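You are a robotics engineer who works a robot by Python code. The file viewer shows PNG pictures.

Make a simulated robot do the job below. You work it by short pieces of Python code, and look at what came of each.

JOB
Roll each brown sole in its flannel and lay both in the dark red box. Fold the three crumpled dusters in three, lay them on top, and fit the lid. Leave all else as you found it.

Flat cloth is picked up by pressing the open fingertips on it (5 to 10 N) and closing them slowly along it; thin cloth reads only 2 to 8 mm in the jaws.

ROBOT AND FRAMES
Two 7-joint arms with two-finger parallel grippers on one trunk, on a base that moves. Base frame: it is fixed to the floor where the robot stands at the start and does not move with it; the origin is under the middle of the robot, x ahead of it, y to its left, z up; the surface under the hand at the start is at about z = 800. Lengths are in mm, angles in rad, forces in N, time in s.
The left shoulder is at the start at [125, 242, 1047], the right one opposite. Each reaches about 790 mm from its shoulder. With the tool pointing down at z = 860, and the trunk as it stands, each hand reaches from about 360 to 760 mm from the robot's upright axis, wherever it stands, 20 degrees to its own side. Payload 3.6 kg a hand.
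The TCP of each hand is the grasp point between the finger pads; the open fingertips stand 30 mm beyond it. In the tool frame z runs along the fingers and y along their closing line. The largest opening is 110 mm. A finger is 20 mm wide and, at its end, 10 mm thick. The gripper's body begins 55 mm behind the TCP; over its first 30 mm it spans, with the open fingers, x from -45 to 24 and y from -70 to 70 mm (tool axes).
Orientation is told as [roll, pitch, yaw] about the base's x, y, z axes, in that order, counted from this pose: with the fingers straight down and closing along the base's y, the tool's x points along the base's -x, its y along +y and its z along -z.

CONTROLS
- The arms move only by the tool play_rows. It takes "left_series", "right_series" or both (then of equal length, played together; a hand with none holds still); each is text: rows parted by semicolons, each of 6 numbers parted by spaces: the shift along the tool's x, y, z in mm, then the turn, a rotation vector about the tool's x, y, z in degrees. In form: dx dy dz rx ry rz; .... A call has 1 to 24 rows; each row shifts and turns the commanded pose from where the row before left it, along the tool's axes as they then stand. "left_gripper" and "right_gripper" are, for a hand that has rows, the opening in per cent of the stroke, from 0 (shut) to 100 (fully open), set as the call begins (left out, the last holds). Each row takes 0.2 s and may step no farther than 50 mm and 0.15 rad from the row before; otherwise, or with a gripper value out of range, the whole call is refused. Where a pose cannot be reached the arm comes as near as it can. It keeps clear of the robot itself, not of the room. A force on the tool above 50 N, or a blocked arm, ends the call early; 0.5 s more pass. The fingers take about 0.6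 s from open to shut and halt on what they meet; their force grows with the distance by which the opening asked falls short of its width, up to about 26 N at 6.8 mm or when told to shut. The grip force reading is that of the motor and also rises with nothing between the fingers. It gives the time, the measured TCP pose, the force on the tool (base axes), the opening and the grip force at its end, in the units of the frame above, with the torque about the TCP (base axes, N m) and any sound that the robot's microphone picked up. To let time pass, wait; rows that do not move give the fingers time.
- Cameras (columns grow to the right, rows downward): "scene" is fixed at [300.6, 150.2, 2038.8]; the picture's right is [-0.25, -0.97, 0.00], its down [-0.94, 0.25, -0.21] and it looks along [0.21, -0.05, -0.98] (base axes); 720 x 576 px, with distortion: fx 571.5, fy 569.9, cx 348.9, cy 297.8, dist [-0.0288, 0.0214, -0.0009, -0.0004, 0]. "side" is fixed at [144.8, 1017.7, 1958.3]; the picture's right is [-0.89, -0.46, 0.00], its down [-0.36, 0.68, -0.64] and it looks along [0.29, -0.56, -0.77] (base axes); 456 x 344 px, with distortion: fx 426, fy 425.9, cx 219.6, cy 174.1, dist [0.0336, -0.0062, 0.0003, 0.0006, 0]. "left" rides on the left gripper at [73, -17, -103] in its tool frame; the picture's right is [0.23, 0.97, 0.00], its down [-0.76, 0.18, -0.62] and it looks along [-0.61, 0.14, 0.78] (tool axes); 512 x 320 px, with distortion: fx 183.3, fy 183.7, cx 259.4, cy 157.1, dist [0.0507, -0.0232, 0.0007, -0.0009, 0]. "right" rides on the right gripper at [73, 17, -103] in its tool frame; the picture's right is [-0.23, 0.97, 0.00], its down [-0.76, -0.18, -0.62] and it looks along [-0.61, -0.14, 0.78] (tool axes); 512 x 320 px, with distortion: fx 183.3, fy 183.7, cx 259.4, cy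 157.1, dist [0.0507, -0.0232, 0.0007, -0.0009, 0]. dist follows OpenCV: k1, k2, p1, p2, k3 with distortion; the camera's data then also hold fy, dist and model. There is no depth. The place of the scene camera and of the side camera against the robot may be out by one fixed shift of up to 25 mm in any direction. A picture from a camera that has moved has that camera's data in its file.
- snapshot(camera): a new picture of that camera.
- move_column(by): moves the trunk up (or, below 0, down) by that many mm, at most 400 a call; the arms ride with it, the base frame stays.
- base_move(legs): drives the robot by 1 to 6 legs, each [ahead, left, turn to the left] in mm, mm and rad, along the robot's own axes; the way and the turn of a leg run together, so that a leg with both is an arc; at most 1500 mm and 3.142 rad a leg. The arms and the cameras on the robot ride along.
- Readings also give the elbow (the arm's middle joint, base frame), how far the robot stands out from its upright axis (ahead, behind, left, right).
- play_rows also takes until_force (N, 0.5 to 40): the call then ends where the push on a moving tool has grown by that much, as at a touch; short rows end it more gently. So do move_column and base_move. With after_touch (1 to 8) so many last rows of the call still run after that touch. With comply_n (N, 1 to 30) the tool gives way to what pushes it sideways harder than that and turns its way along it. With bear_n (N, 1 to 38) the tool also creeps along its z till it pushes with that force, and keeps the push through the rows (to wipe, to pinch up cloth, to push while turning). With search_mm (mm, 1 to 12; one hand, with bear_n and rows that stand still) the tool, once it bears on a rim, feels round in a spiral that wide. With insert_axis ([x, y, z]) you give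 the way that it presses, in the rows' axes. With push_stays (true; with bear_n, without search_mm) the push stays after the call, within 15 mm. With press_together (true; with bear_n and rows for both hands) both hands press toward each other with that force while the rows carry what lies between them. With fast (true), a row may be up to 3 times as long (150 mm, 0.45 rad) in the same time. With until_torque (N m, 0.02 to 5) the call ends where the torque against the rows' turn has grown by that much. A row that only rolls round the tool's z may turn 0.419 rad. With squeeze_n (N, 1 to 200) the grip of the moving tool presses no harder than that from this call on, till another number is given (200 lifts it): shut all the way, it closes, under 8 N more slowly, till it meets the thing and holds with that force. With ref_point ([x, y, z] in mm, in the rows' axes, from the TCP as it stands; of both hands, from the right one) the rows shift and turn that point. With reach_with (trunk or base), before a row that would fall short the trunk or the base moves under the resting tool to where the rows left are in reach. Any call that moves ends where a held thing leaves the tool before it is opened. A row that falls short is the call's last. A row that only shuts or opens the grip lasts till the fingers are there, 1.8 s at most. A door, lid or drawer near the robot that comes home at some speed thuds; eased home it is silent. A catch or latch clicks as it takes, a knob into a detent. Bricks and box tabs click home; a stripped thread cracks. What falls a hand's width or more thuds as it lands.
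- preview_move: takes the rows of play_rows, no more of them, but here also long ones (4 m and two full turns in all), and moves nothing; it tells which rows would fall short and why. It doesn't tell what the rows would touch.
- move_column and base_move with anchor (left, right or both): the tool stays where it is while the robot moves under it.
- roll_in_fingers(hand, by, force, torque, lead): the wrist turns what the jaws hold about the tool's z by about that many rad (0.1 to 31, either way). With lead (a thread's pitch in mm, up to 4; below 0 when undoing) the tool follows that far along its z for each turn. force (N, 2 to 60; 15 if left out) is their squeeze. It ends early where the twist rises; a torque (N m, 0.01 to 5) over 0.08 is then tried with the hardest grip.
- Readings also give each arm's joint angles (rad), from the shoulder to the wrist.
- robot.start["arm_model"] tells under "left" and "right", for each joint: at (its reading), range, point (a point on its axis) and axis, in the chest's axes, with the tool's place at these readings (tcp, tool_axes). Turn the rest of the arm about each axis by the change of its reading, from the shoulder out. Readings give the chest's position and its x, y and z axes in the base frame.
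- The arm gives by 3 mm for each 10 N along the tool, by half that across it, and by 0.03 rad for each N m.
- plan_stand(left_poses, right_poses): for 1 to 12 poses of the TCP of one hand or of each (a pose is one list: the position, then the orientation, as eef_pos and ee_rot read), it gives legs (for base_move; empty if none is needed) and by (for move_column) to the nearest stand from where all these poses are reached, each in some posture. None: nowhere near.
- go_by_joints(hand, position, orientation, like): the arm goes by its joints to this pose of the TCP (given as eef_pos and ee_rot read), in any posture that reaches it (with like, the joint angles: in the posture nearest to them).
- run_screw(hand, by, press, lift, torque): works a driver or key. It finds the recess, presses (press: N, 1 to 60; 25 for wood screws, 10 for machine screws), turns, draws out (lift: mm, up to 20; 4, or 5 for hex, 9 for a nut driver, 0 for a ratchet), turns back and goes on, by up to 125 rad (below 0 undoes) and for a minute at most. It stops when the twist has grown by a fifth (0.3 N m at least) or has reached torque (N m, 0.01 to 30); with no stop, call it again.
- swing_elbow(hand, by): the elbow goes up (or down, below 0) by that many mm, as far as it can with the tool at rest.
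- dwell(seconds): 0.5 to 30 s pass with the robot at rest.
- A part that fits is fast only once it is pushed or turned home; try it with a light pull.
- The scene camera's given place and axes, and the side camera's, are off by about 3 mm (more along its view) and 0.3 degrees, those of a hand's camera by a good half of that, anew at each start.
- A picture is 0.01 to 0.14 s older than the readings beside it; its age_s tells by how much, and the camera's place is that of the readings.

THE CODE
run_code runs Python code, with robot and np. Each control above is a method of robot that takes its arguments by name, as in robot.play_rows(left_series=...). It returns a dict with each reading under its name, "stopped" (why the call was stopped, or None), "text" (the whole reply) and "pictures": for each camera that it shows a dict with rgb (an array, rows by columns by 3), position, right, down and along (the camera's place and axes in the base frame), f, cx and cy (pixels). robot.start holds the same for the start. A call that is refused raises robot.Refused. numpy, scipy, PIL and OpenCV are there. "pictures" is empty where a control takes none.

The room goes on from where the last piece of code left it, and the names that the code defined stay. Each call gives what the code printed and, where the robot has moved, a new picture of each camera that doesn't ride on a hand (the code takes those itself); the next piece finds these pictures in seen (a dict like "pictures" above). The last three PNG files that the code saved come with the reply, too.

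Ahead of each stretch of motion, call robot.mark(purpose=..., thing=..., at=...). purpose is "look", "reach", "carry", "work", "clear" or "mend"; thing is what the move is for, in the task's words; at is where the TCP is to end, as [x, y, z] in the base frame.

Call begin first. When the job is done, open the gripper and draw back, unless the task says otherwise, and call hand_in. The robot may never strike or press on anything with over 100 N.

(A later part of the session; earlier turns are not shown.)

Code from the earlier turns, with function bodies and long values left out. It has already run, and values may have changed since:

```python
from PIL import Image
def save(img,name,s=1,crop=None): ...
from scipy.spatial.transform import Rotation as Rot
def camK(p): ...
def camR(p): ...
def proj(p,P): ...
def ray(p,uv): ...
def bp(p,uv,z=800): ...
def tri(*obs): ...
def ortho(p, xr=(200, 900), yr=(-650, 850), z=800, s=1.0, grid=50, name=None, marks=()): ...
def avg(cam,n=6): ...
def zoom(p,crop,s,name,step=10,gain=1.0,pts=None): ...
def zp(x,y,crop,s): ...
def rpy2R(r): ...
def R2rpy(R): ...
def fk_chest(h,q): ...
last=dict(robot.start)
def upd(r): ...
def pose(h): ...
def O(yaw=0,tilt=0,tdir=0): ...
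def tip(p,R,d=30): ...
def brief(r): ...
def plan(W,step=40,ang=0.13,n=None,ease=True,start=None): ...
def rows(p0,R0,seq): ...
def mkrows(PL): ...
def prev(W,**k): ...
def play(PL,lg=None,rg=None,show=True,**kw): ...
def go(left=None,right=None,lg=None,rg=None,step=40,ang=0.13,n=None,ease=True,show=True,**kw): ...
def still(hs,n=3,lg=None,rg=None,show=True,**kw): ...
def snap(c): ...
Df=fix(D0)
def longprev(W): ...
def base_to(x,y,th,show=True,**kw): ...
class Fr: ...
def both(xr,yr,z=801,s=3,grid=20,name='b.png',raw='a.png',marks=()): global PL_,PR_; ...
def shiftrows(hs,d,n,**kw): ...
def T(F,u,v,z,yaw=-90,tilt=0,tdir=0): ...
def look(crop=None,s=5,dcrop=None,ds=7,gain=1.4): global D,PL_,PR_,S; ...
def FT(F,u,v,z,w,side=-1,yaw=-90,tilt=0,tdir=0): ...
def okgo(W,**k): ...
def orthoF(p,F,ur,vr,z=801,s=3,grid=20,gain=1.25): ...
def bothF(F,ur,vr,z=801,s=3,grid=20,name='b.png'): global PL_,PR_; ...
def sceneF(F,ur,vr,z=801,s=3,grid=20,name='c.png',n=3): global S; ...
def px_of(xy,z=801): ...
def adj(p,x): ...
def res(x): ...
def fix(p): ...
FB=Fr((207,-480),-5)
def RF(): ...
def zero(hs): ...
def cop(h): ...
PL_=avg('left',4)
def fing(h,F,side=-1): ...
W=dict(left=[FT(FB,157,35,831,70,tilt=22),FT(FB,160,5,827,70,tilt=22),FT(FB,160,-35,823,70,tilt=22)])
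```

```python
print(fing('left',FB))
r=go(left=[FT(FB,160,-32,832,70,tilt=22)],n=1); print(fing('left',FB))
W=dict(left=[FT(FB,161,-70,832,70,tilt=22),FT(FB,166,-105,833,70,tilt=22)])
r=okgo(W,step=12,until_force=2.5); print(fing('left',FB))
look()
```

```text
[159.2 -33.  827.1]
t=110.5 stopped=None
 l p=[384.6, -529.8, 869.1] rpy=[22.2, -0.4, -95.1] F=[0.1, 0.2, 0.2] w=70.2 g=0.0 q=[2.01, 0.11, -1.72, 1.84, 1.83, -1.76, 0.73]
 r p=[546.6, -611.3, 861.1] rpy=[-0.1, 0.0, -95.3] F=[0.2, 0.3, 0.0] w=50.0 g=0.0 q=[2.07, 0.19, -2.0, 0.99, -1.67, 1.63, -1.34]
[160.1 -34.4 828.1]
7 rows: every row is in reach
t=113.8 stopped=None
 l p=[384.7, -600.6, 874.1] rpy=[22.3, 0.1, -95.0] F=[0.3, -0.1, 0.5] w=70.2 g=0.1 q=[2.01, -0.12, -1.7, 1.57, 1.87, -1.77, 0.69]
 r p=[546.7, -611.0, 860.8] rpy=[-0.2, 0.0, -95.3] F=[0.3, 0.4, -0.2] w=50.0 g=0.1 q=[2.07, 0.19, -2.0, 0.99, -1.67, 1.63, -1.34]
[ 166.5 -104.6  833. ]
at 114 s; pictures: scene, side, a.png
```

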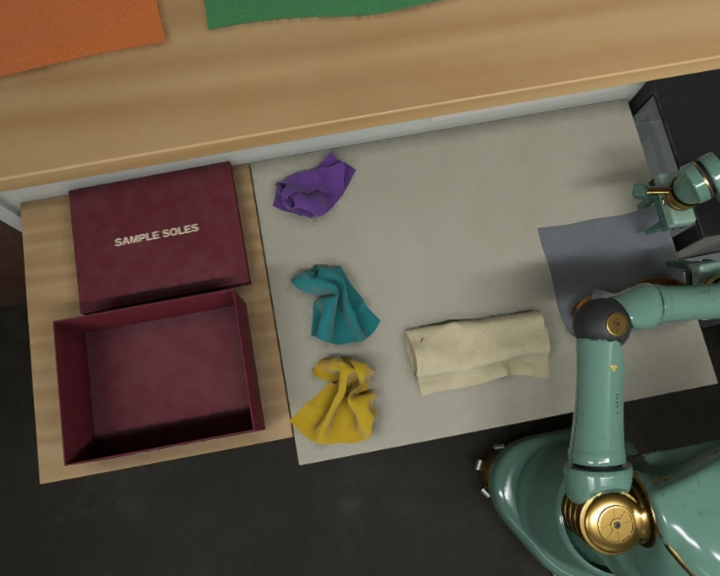

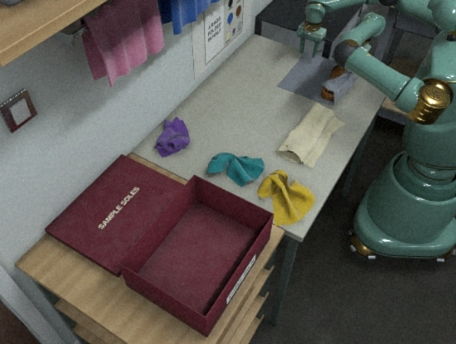

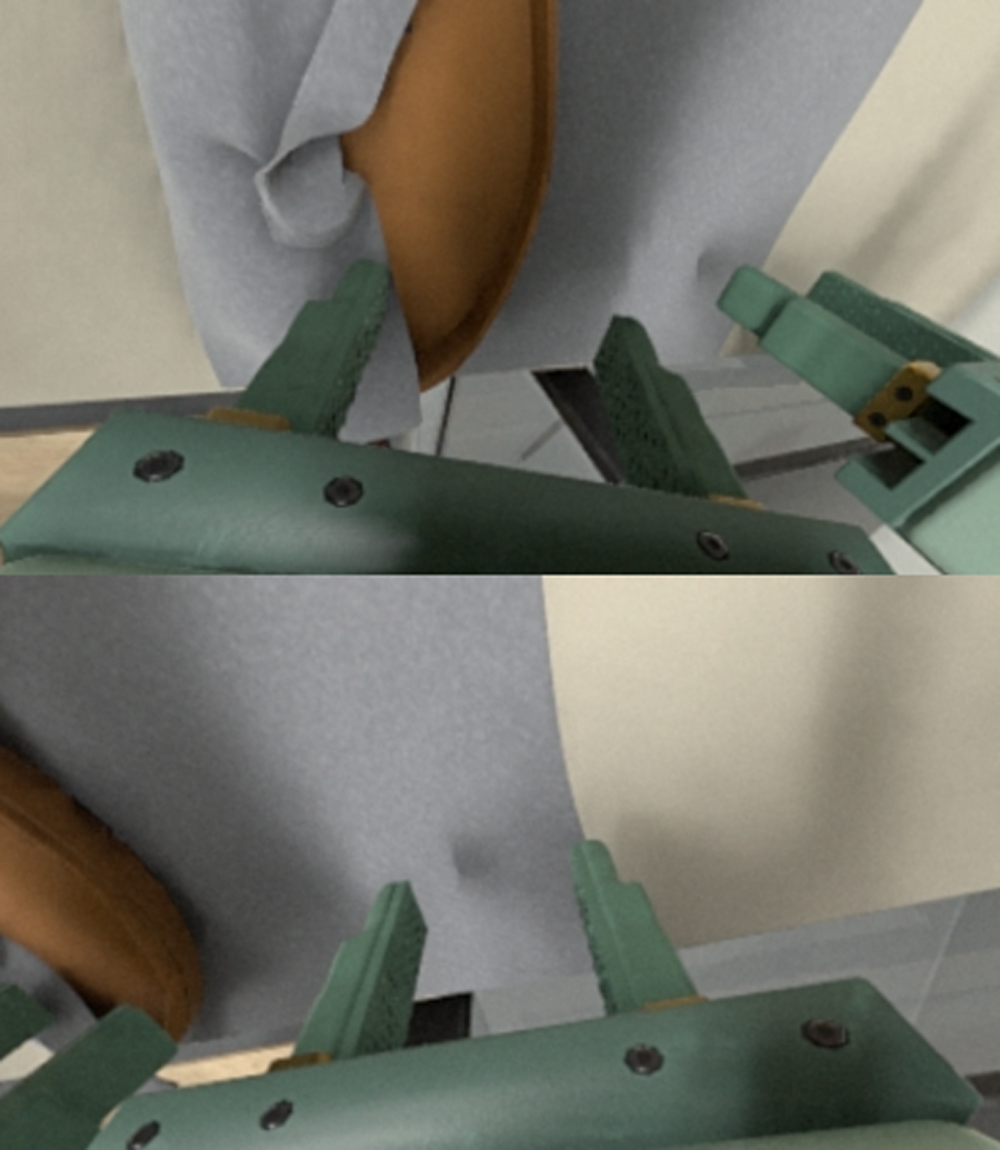

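```python
PL_=avg('left',4)
Image.fromarray(orthoF(PL_,FB,(90,240),(-200,20),828,5,grid=10,gain=1.4)).save('a.png')
zoom(fix(avg('side',8)),(290,50,380,120),12,'b.png',gain=1.5); print(FB.inv(PL_['position']))
```

```text
[131.8 -31.6 962.9]
at 114 s; pictures: a.png, b.png
```

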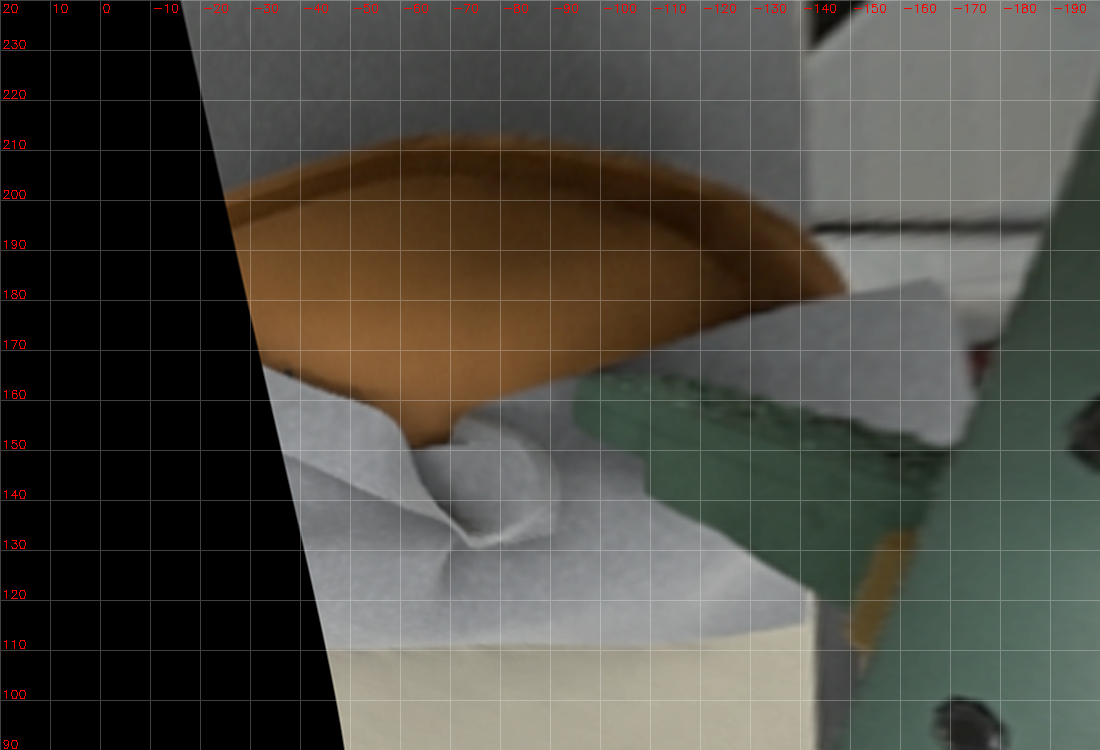

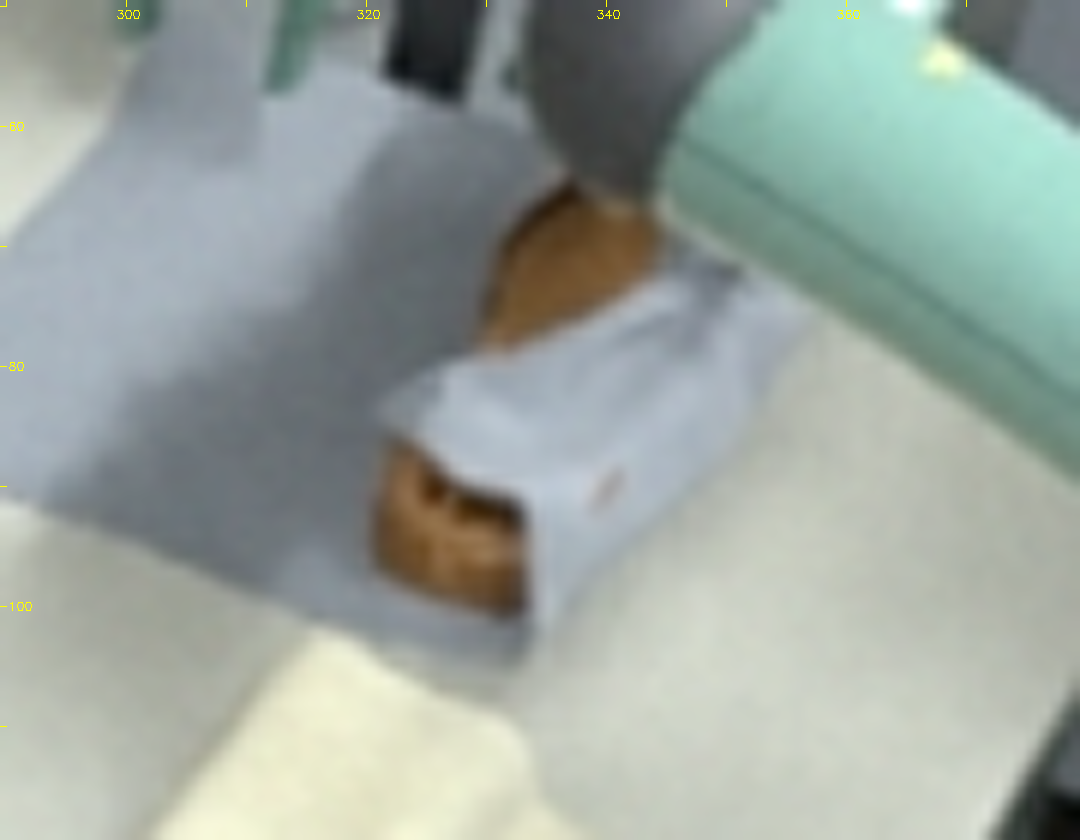

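```python
W=dict(left=[FT(FB,150,-105,852,70,tilt=24),FT(FB,115,-85,858,70,tilt=28),FT(FB,112,-72,840,70,tilt=30),FT(FB,128,-72,835,70,tilt=30),FT(FB,165,-70,836,70,tilt=26),FT(FB,198,-62,836,70,tilt=20)])
r=okgo(W,step=18)
look(); Image.open('a.png').save('d.png')
robot.mark(purpose='reach',thing='far edge of the grey flannel',at=FB(352,85,830).tolist())
W=dict(left=[T(FB,275,-10,862,tilt=10),T(FB,350,85,830,tilt=0.3,tdir=180)])
r=okgo(W,lg=50,step=38)
bothF(FB,(290,430),(-200,200)); sceneF(FB,(60,430),(-200,200),z=825)
Image.open('d.png').save('d.png')
```

```text
12 rows: every row is in reach
t=116.5 stopped=None
 l p=[421.1, -560.5, 876.4] rpy=[19.7, -0.3, -95.0] F=[0.6, -0.2, 0.4] w=70.2 g=0.0 q=[1.99, 0.02, -1.68, 1.58, 1.88, -1.75, 0.56]
 r p=[546.8, -611.0, 860.8] rpy=[-0.1, 0.0, -95.3] F=[0.4, 0.8, -0.1] w=50.0 g=0.0 q=[2.07, 0.19, -2.0, 0.99, -1.67, 1.63, -1.34]
7 rows: every row is in reach
t=118.3 stopped=None
 l p=[563.4, -425.3, 859.8] rpy=[-0.1, -0.1, -95.2] F=[0.3, 0.0, 0.1] w=50.2 g=0.1 q=[1.86, 0.14, -1.54, 0.91, 2.17, -1.94, -0.18]
 r p=[546.7, -611.1, 860.9] rpy=[-0.1, 0.0, -95.3] F=[0.5, 0.7, -0.1] w=50.0 g=0.0 q=[2.07, 0.19, -2.0, 0.99, -1.67, 1.63, -1.34]
at 118 s; pictures: scene, side, b.png, c.png, d.png
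```

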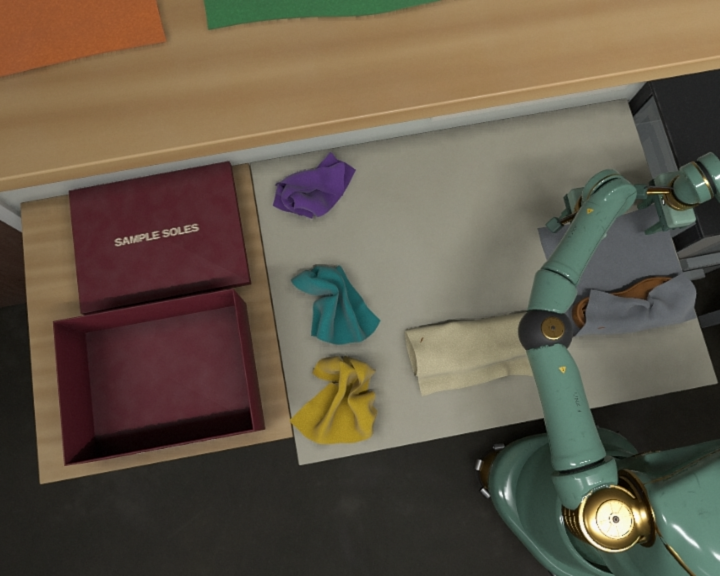

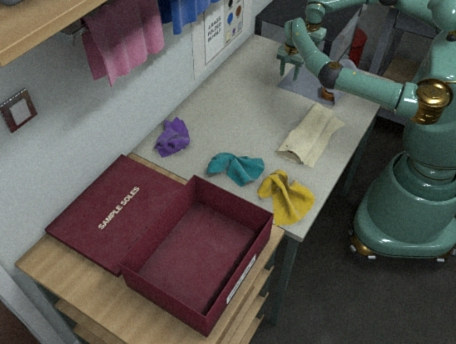

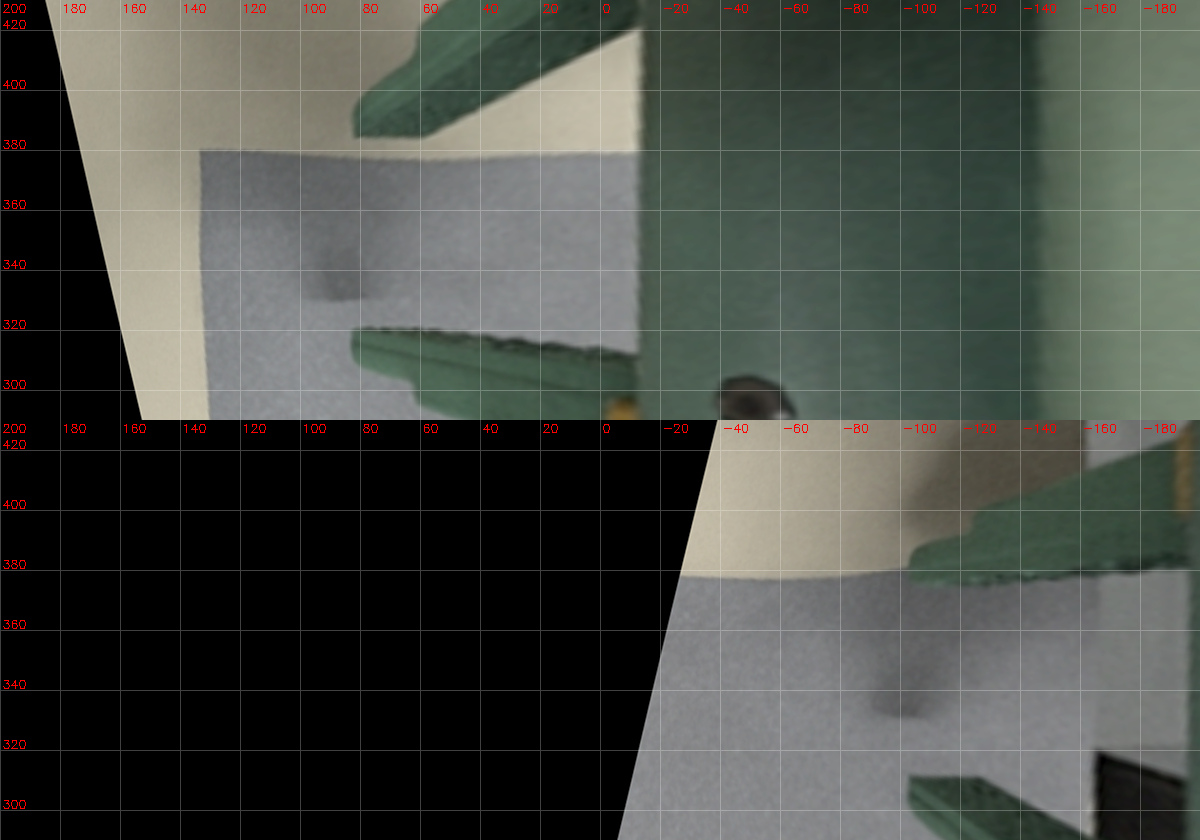

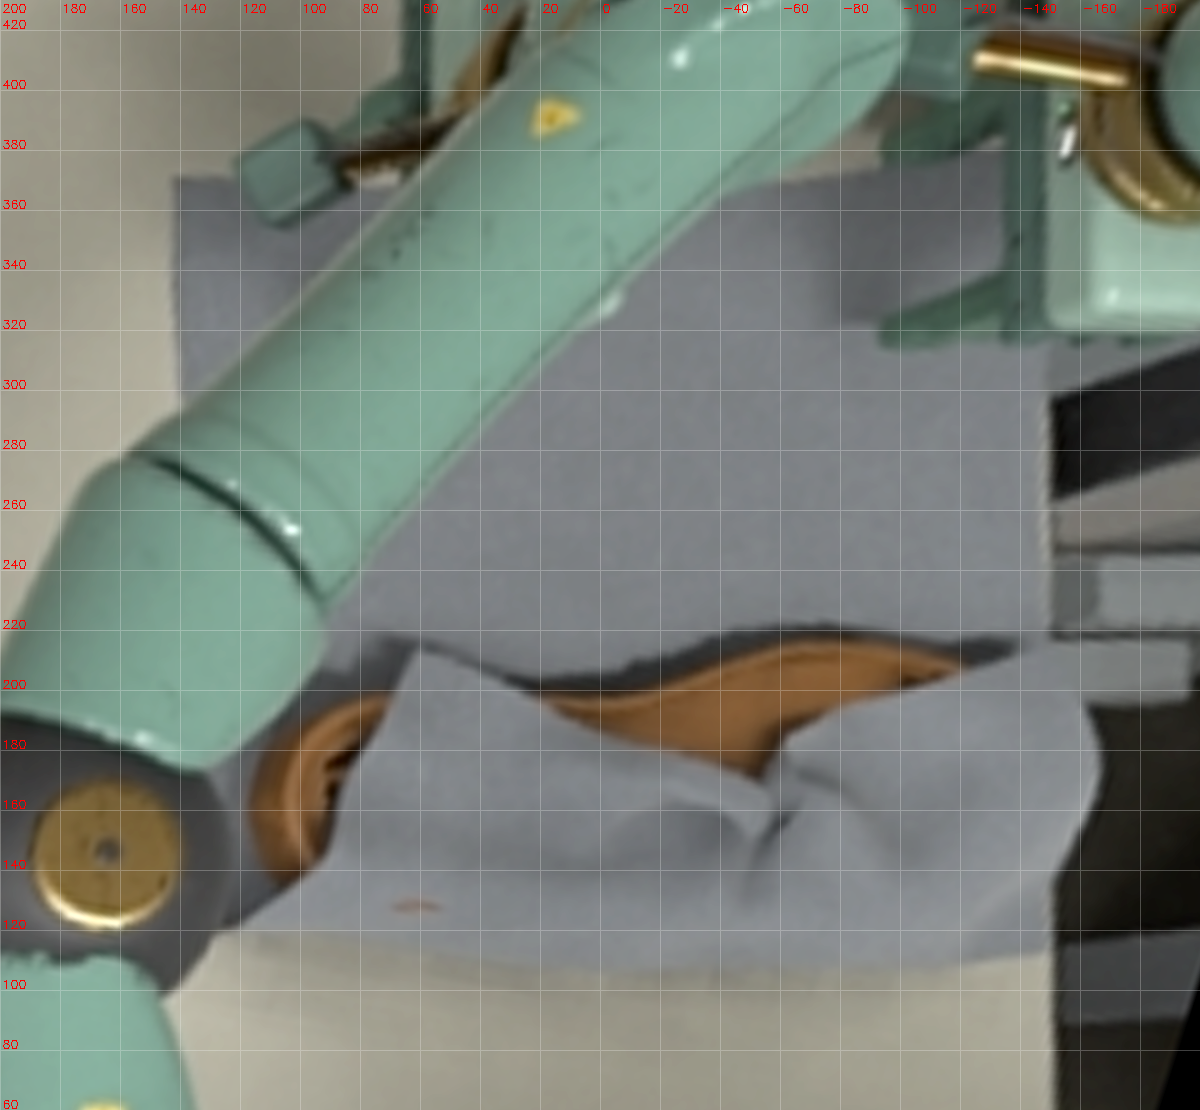

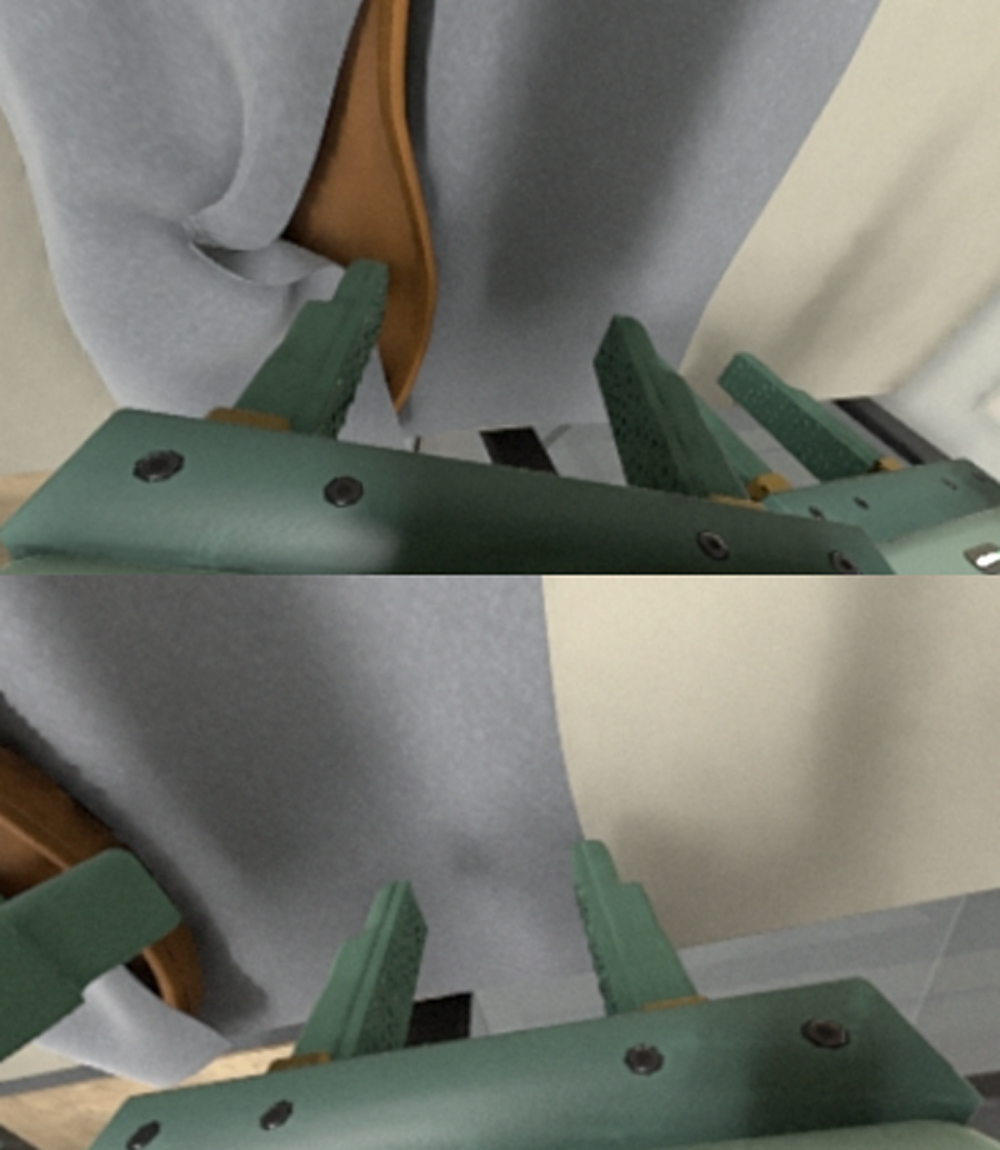

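```python
def press(W,force=8,step=16):
    hs=list(W); go(**W,step=step,show=False); zero(hs)
    r=still(hs,n=4,bear_n=force,show=False)
    for h in hs: print(h,last[h+'_eef_pos'],'load/cop',[float(v) for v in cop(h)])
def level(hs,want=0,tol=12,force=8):
    """tilt about the tool's x at the fingertips till the load is shared; want: wished centre of pressure along tool y"""
    for it in range(2):
        PL={}
        for h in hs:
            ld,cx,cy=cop(h); e=cy-(want[h] if isinstance(want,dict) else want); p,R=pose(h)
            a=0 if abs(e)<tol else -np.sign(e)*0.5
            R2=R@Rot.from_rotvec([a,0,0],degrees=True).as_matrix(); p2=p+R[:,2]*30-R2[:,2]*30
            PL[h]=([(p2,R2)]*2,a)
        if all(v[1]==0 for v in PL.values()): return
        play({h:v[0] for h,v in PL.items()},show=False,bear_n=force)
        for h in hs: print(' levelled',h,PL[h][1],[float(v) for v in cop(h)])
robot.mark(purpose='work',thing='pinch the far edge of the grey flannel',at=FB(345,-115,830).tolist())
press(dict(left=[T(FB,351,85,803)],right=[T(FB,356,-115,801)]))
look(); bothF(FB,(290,430),(-200,200))
```

```text
left [563.8, -426.3, 830.4] load/cop [9.8, -3.5, -9.0]
right [550.6, -625.1, 827.4] load/cop [6.3, -14.5, 26.1]
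at 121 s; pictures: scene, side, a.png, b.png
```

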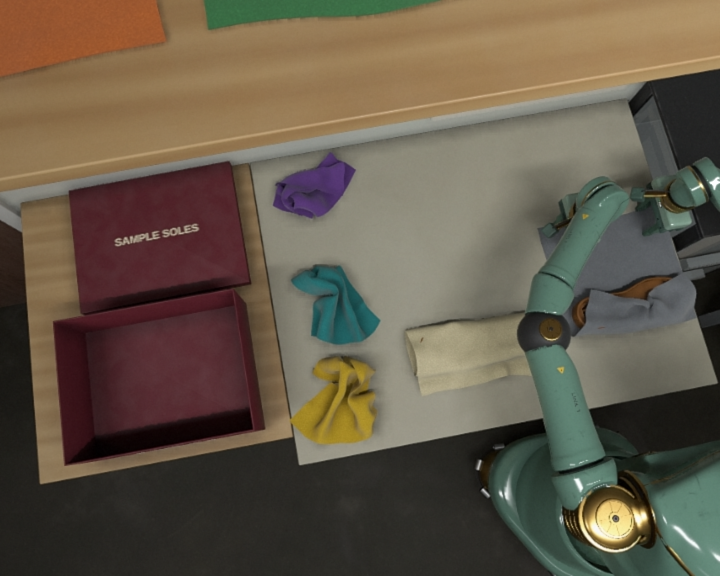

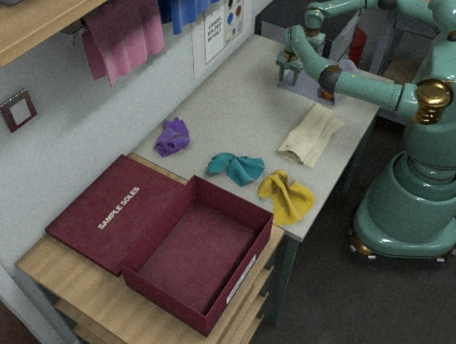

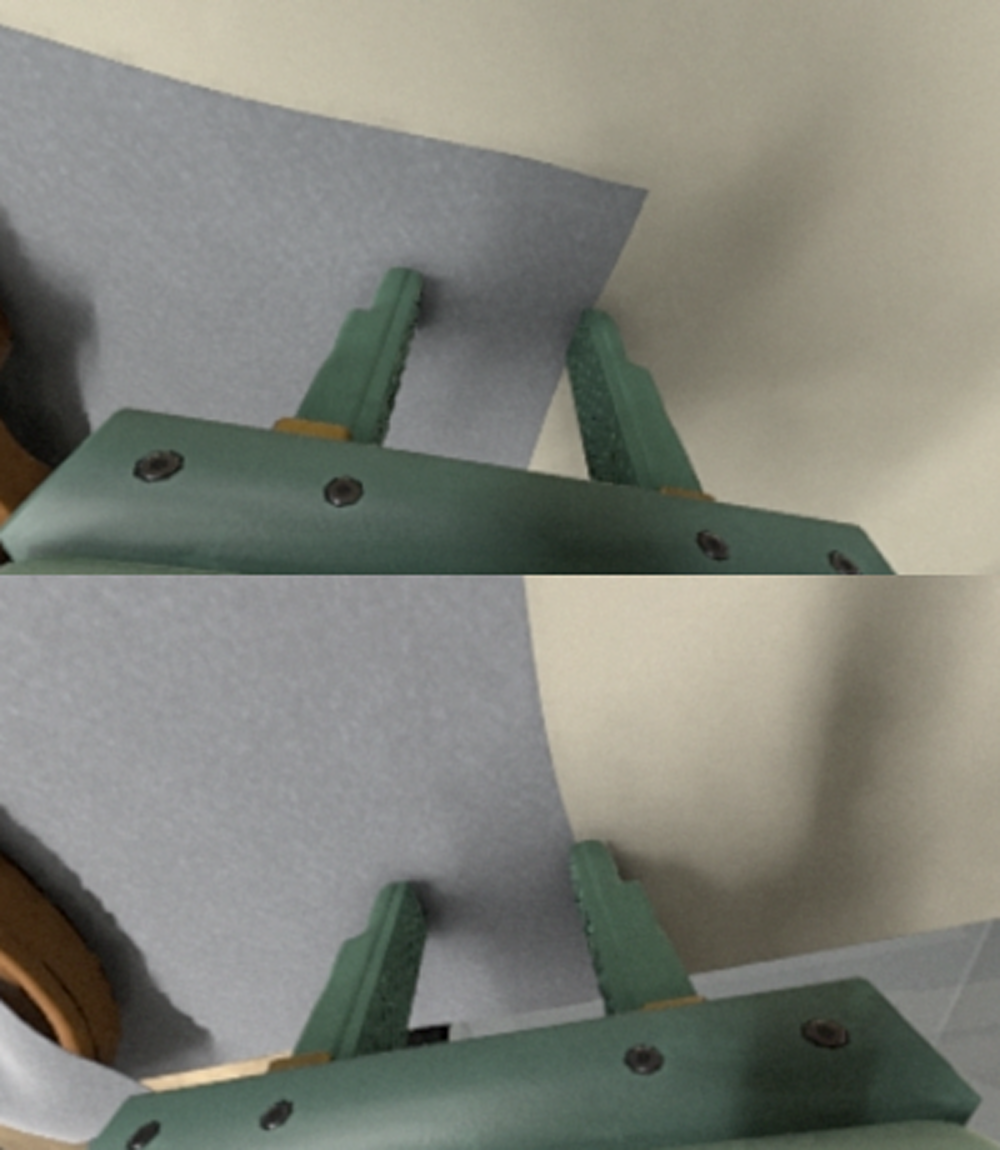

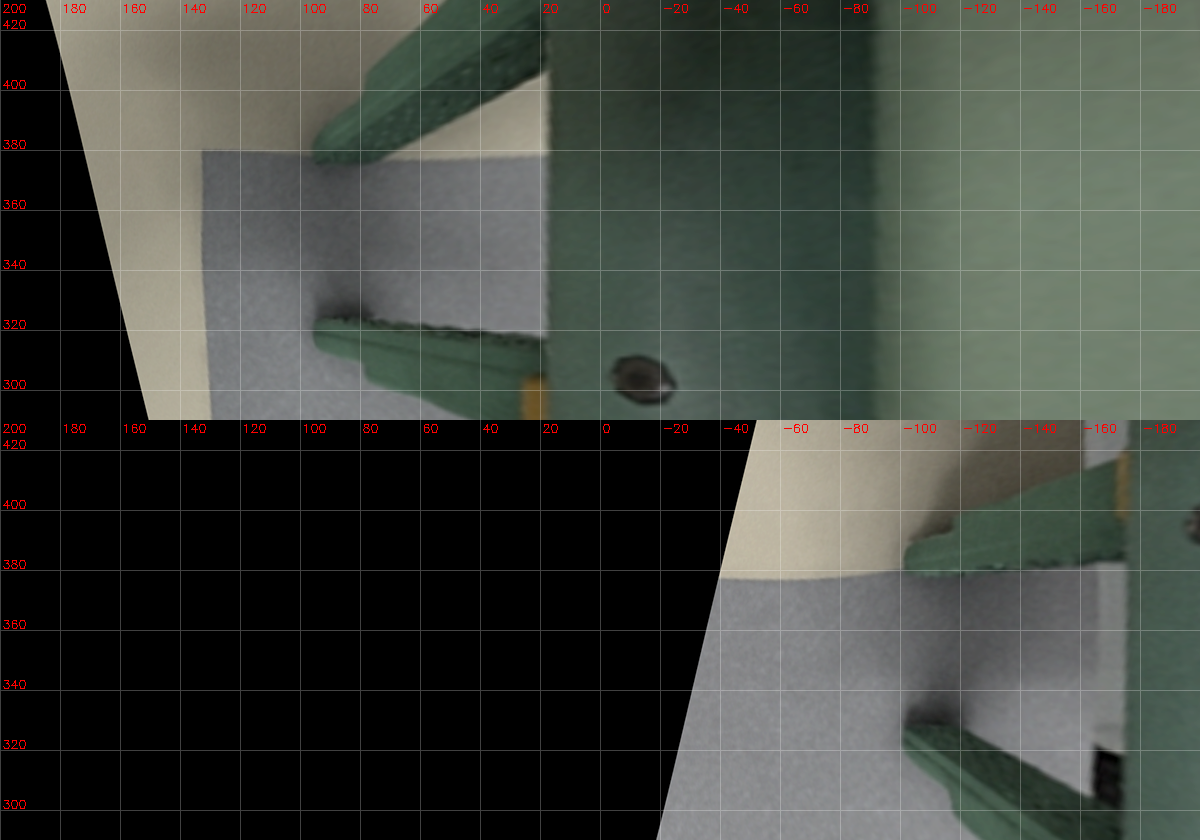

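```python
level(['left','right'],want=-4,tol=12)
r=shiftrows(['left','right'],-FB.u*14,4,extra=2,lg=0,rg=0,bear_n=8,squeeze_n=200)
look()
```

```text
levelled left 0 [7.2, -5.0, -10.4]
 levelled right -0.5 [7.8, -8.5, 1.0]
t=122.8 stopped=None
 l p=[549.1, -425.7, 830.2] rpy=[0.4, -0.1, -94.8] F=[0.0, -0.6, 9.1] w=2.8 g=5.3 q=[1.8, 0.19, -1.55, 1.02, 2.1, -1.87, -0.14]
 r p=[536.7, -623.5, 827.4] rpy=[0.9, 0.0, -95.1] F=[2.4, 1.0, 7.3] w=2.2 g=4.4 q=[2.02, 0.25, -2.0, 1.09, -1.7, 1.53, -1.25]
at 123 s; pictures: scene, side, a.png
```

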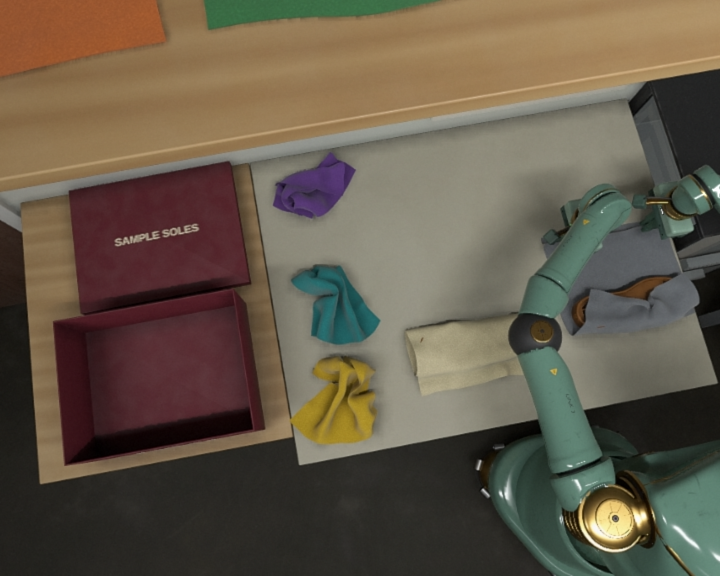

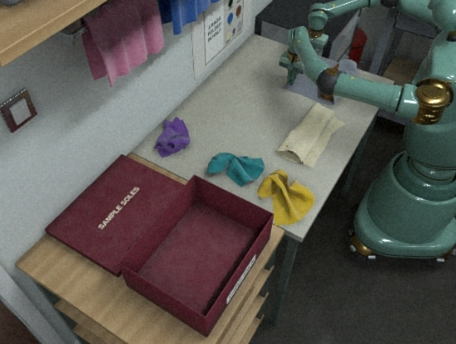

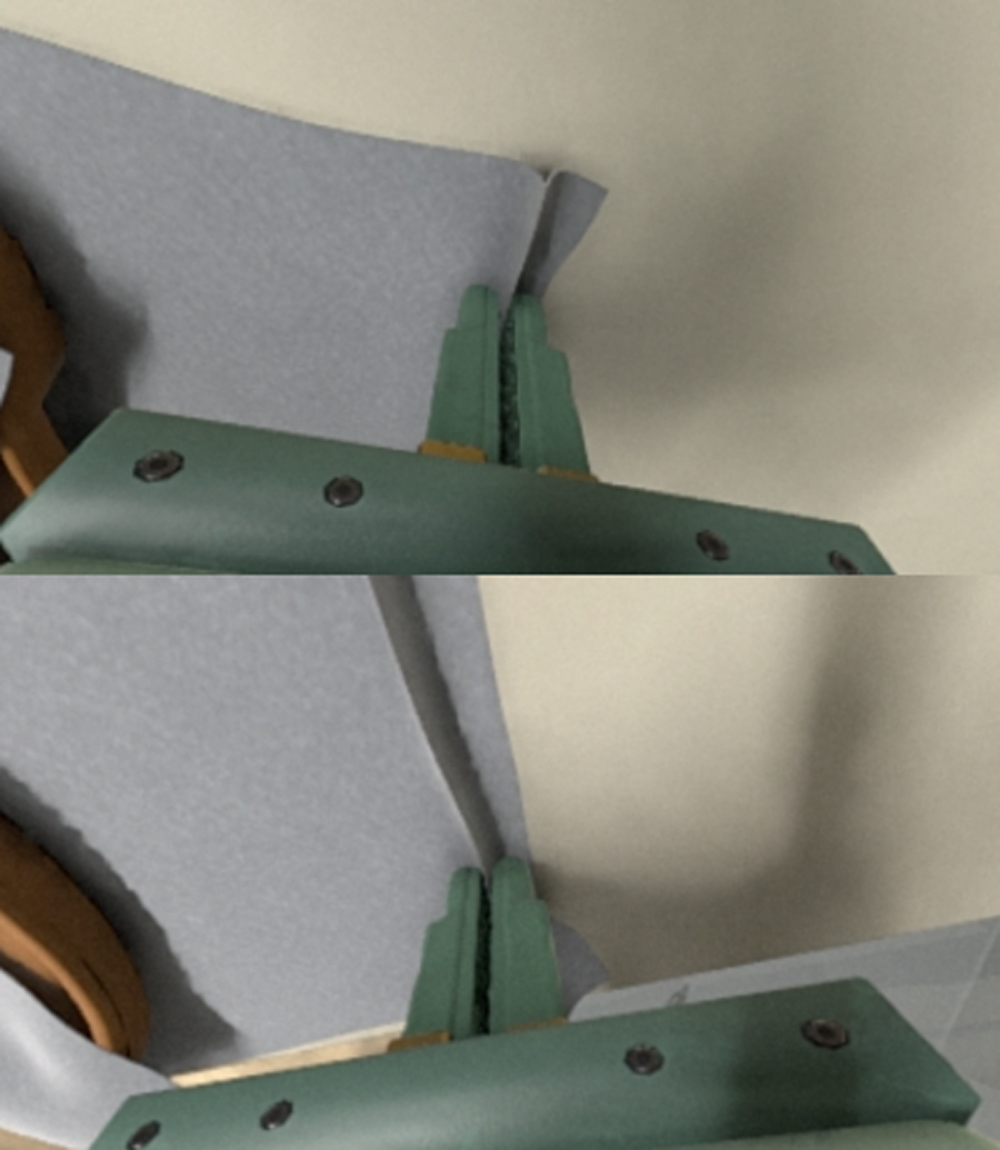

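```python
robot.mark(purpose='work',thing='roll the grey flannel round the sole',at=FB(100,-117,855).tolist())
Lp=[(327,848,0),(288,895,2),(228,926,6),(165,928,11),(115,893,16),(97,852,19),(97,830,19)]
Rp=[(333,846,0),(297,888,2),(240,918,6),(180,922,11),(130,888,16),(110,848,19),(106,829,19)]
W=dict(left=[T(FB,u,v,z,tilt=t) for (u,z,t),v in zip(Lp,[84,83,82,81,81,81,81])],right=[T(FB,u,v,z,tilt=t) for (u,z,t),v in zip(Rp,[-115,-116,-117,-118,-118,-118,-118])])
r=okgo(W,step=28)
look(); sceneF(FB,(20,300),(-200,200),z=825)
```

```text
15 rows: every row is in reach
t=126.3 stopped=None
 l p=[301.6, -407.3, 857.1] rpy=[18.4, 0.2, -95.2] F=[1.1, -1.6, 0.6] w=2.2 g=4.1 q=[2.05, 0.44, -1.78, 2.39, 1.85, -1.79, 0.96]
 r p=[292.8, -606.4, 855.4] rpy=[18.8, 0.3, -94.7] F=[0.9, 2.6, 0.8] w=2.2 g=4.3 q=[2.28, 0.57, -2.03, 2.47, -2.29, 1.49, -0.08]
at 126 s; pictures: scene, side, a.png, c.png
```

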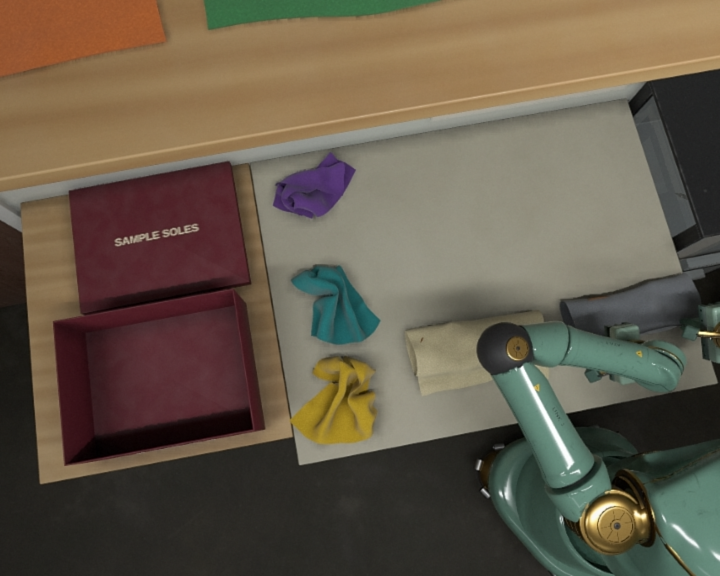

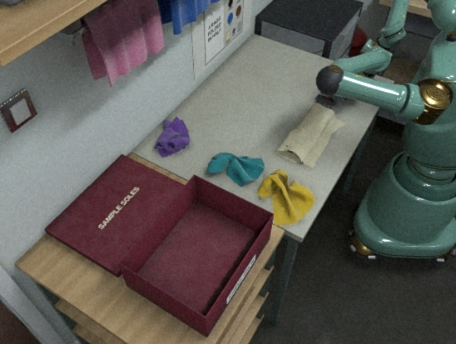

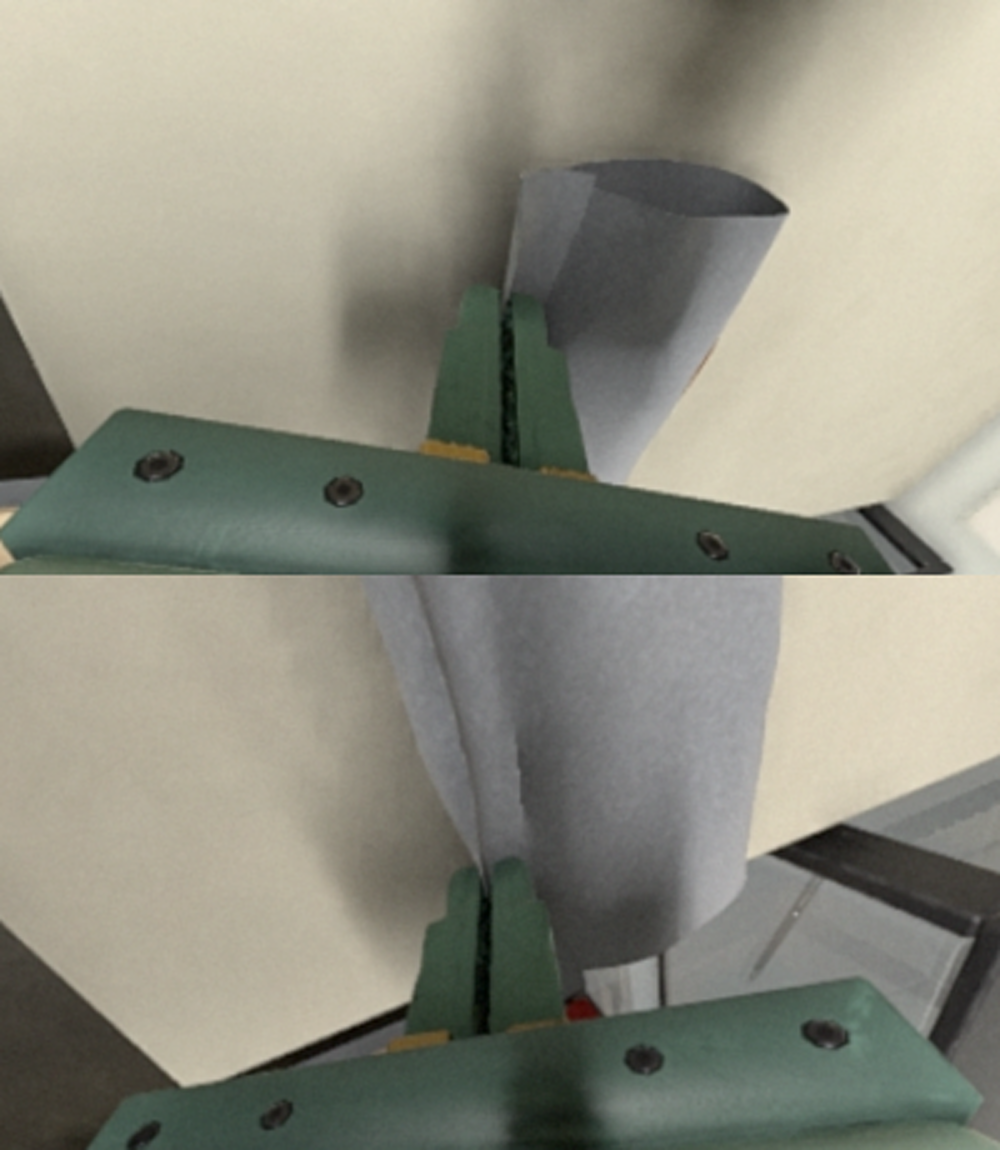

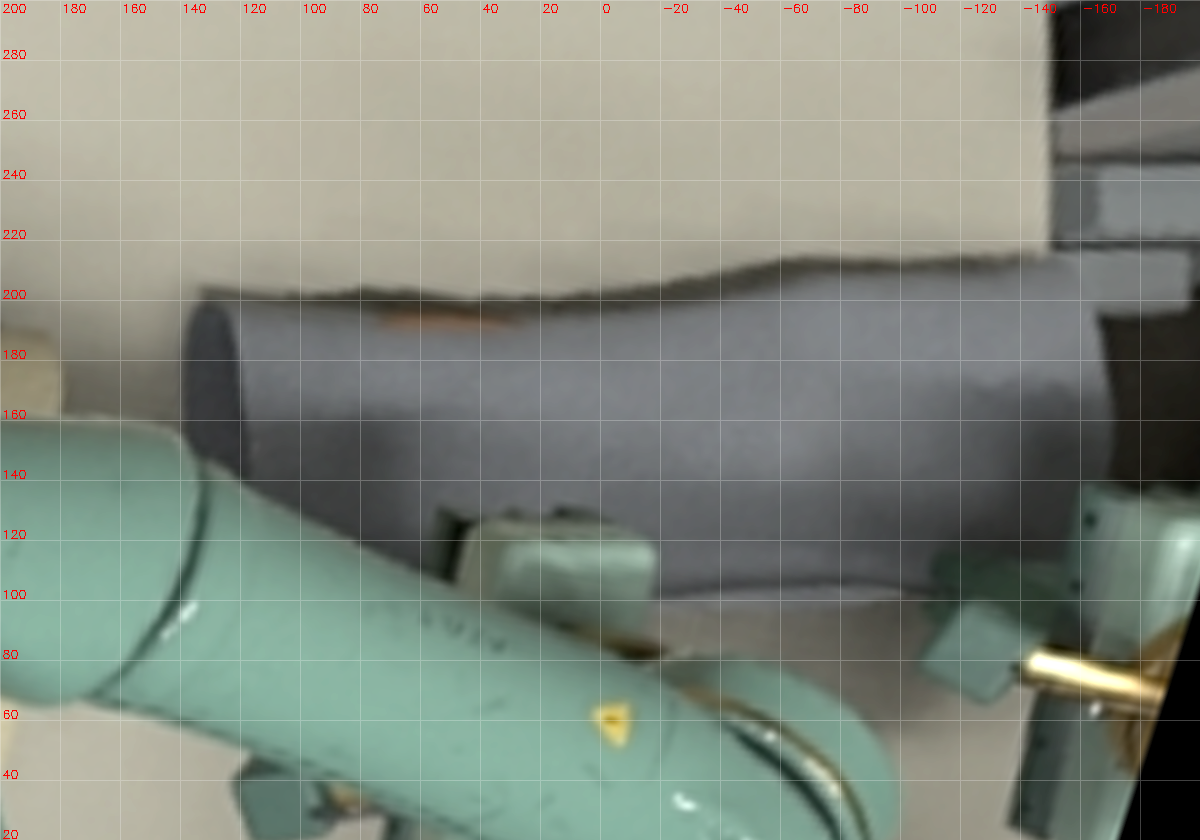

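```python
robot.mark(purpose='clear',thing='grey flannel',at=FB(85,-100,905).tolist())
W=dict(left=[T(FB,89,81,820,tilt=17),T(FB,71,81,812,tilt=12),T(FB,63,84,830,tilt=8),T(FB,80,105,878,tilt=3)],right=[T(FB,97,-118,820,tilt=17),T(FB,78,-118,812,tilt=12),T(FB,69,-116,830,tilt=8),T(FB,85,-100,878,tilt=3)])
r=okgo(W,step=16,lg=16,rg=16)
look(); sceneF(FB,(20,300),(-200,200),z=825)
for uv in [(300,304),(303,323),(323,333),(398,331),(413,320)]: print('wheel',bp(Df,uv,30).round())
for uv in [(273,324),(270,322),(276,323)]: print('leg',bp(Df,uv,0).round())
print('leg top',bp(Df,(293,240),770).round())
```

```text
8 rows: every row is in reach
t=128.4 stopped=None
 l p=[294.6, -382.1, 907.5] rpy=[3.0, 0.2, -94.9] F=[0.2, -0.2, 0.0] w=16.2 g=0.0 q=[2.13, 0.58, -1.65, 2.3, 2.29, -1.79, 0.69]
 r p=[281.4, -586.6, 908.0] rpy=[2.8, -0.3, -95.2] F=[0.2, 0.6, 0.1] w=16.2 g=0.0 q=[2.32, 0.56, -1.85, 2.29, -1.8, 1.57, -0.38]
wheel [171. 119.  30.]
wheel [128. 196.  30.]
wheel [ 33. 197.  30.]
wheel [-259.   31.   30.]
wheel [-307.  -51.   30.]
leg [248. 253.   0.]
leg [264. 250.  -0.]
leg [238. 242.   0.]
leg top [251. 270. 770.]
at 128 s; pictures: scene, side, a.png, c.png
```

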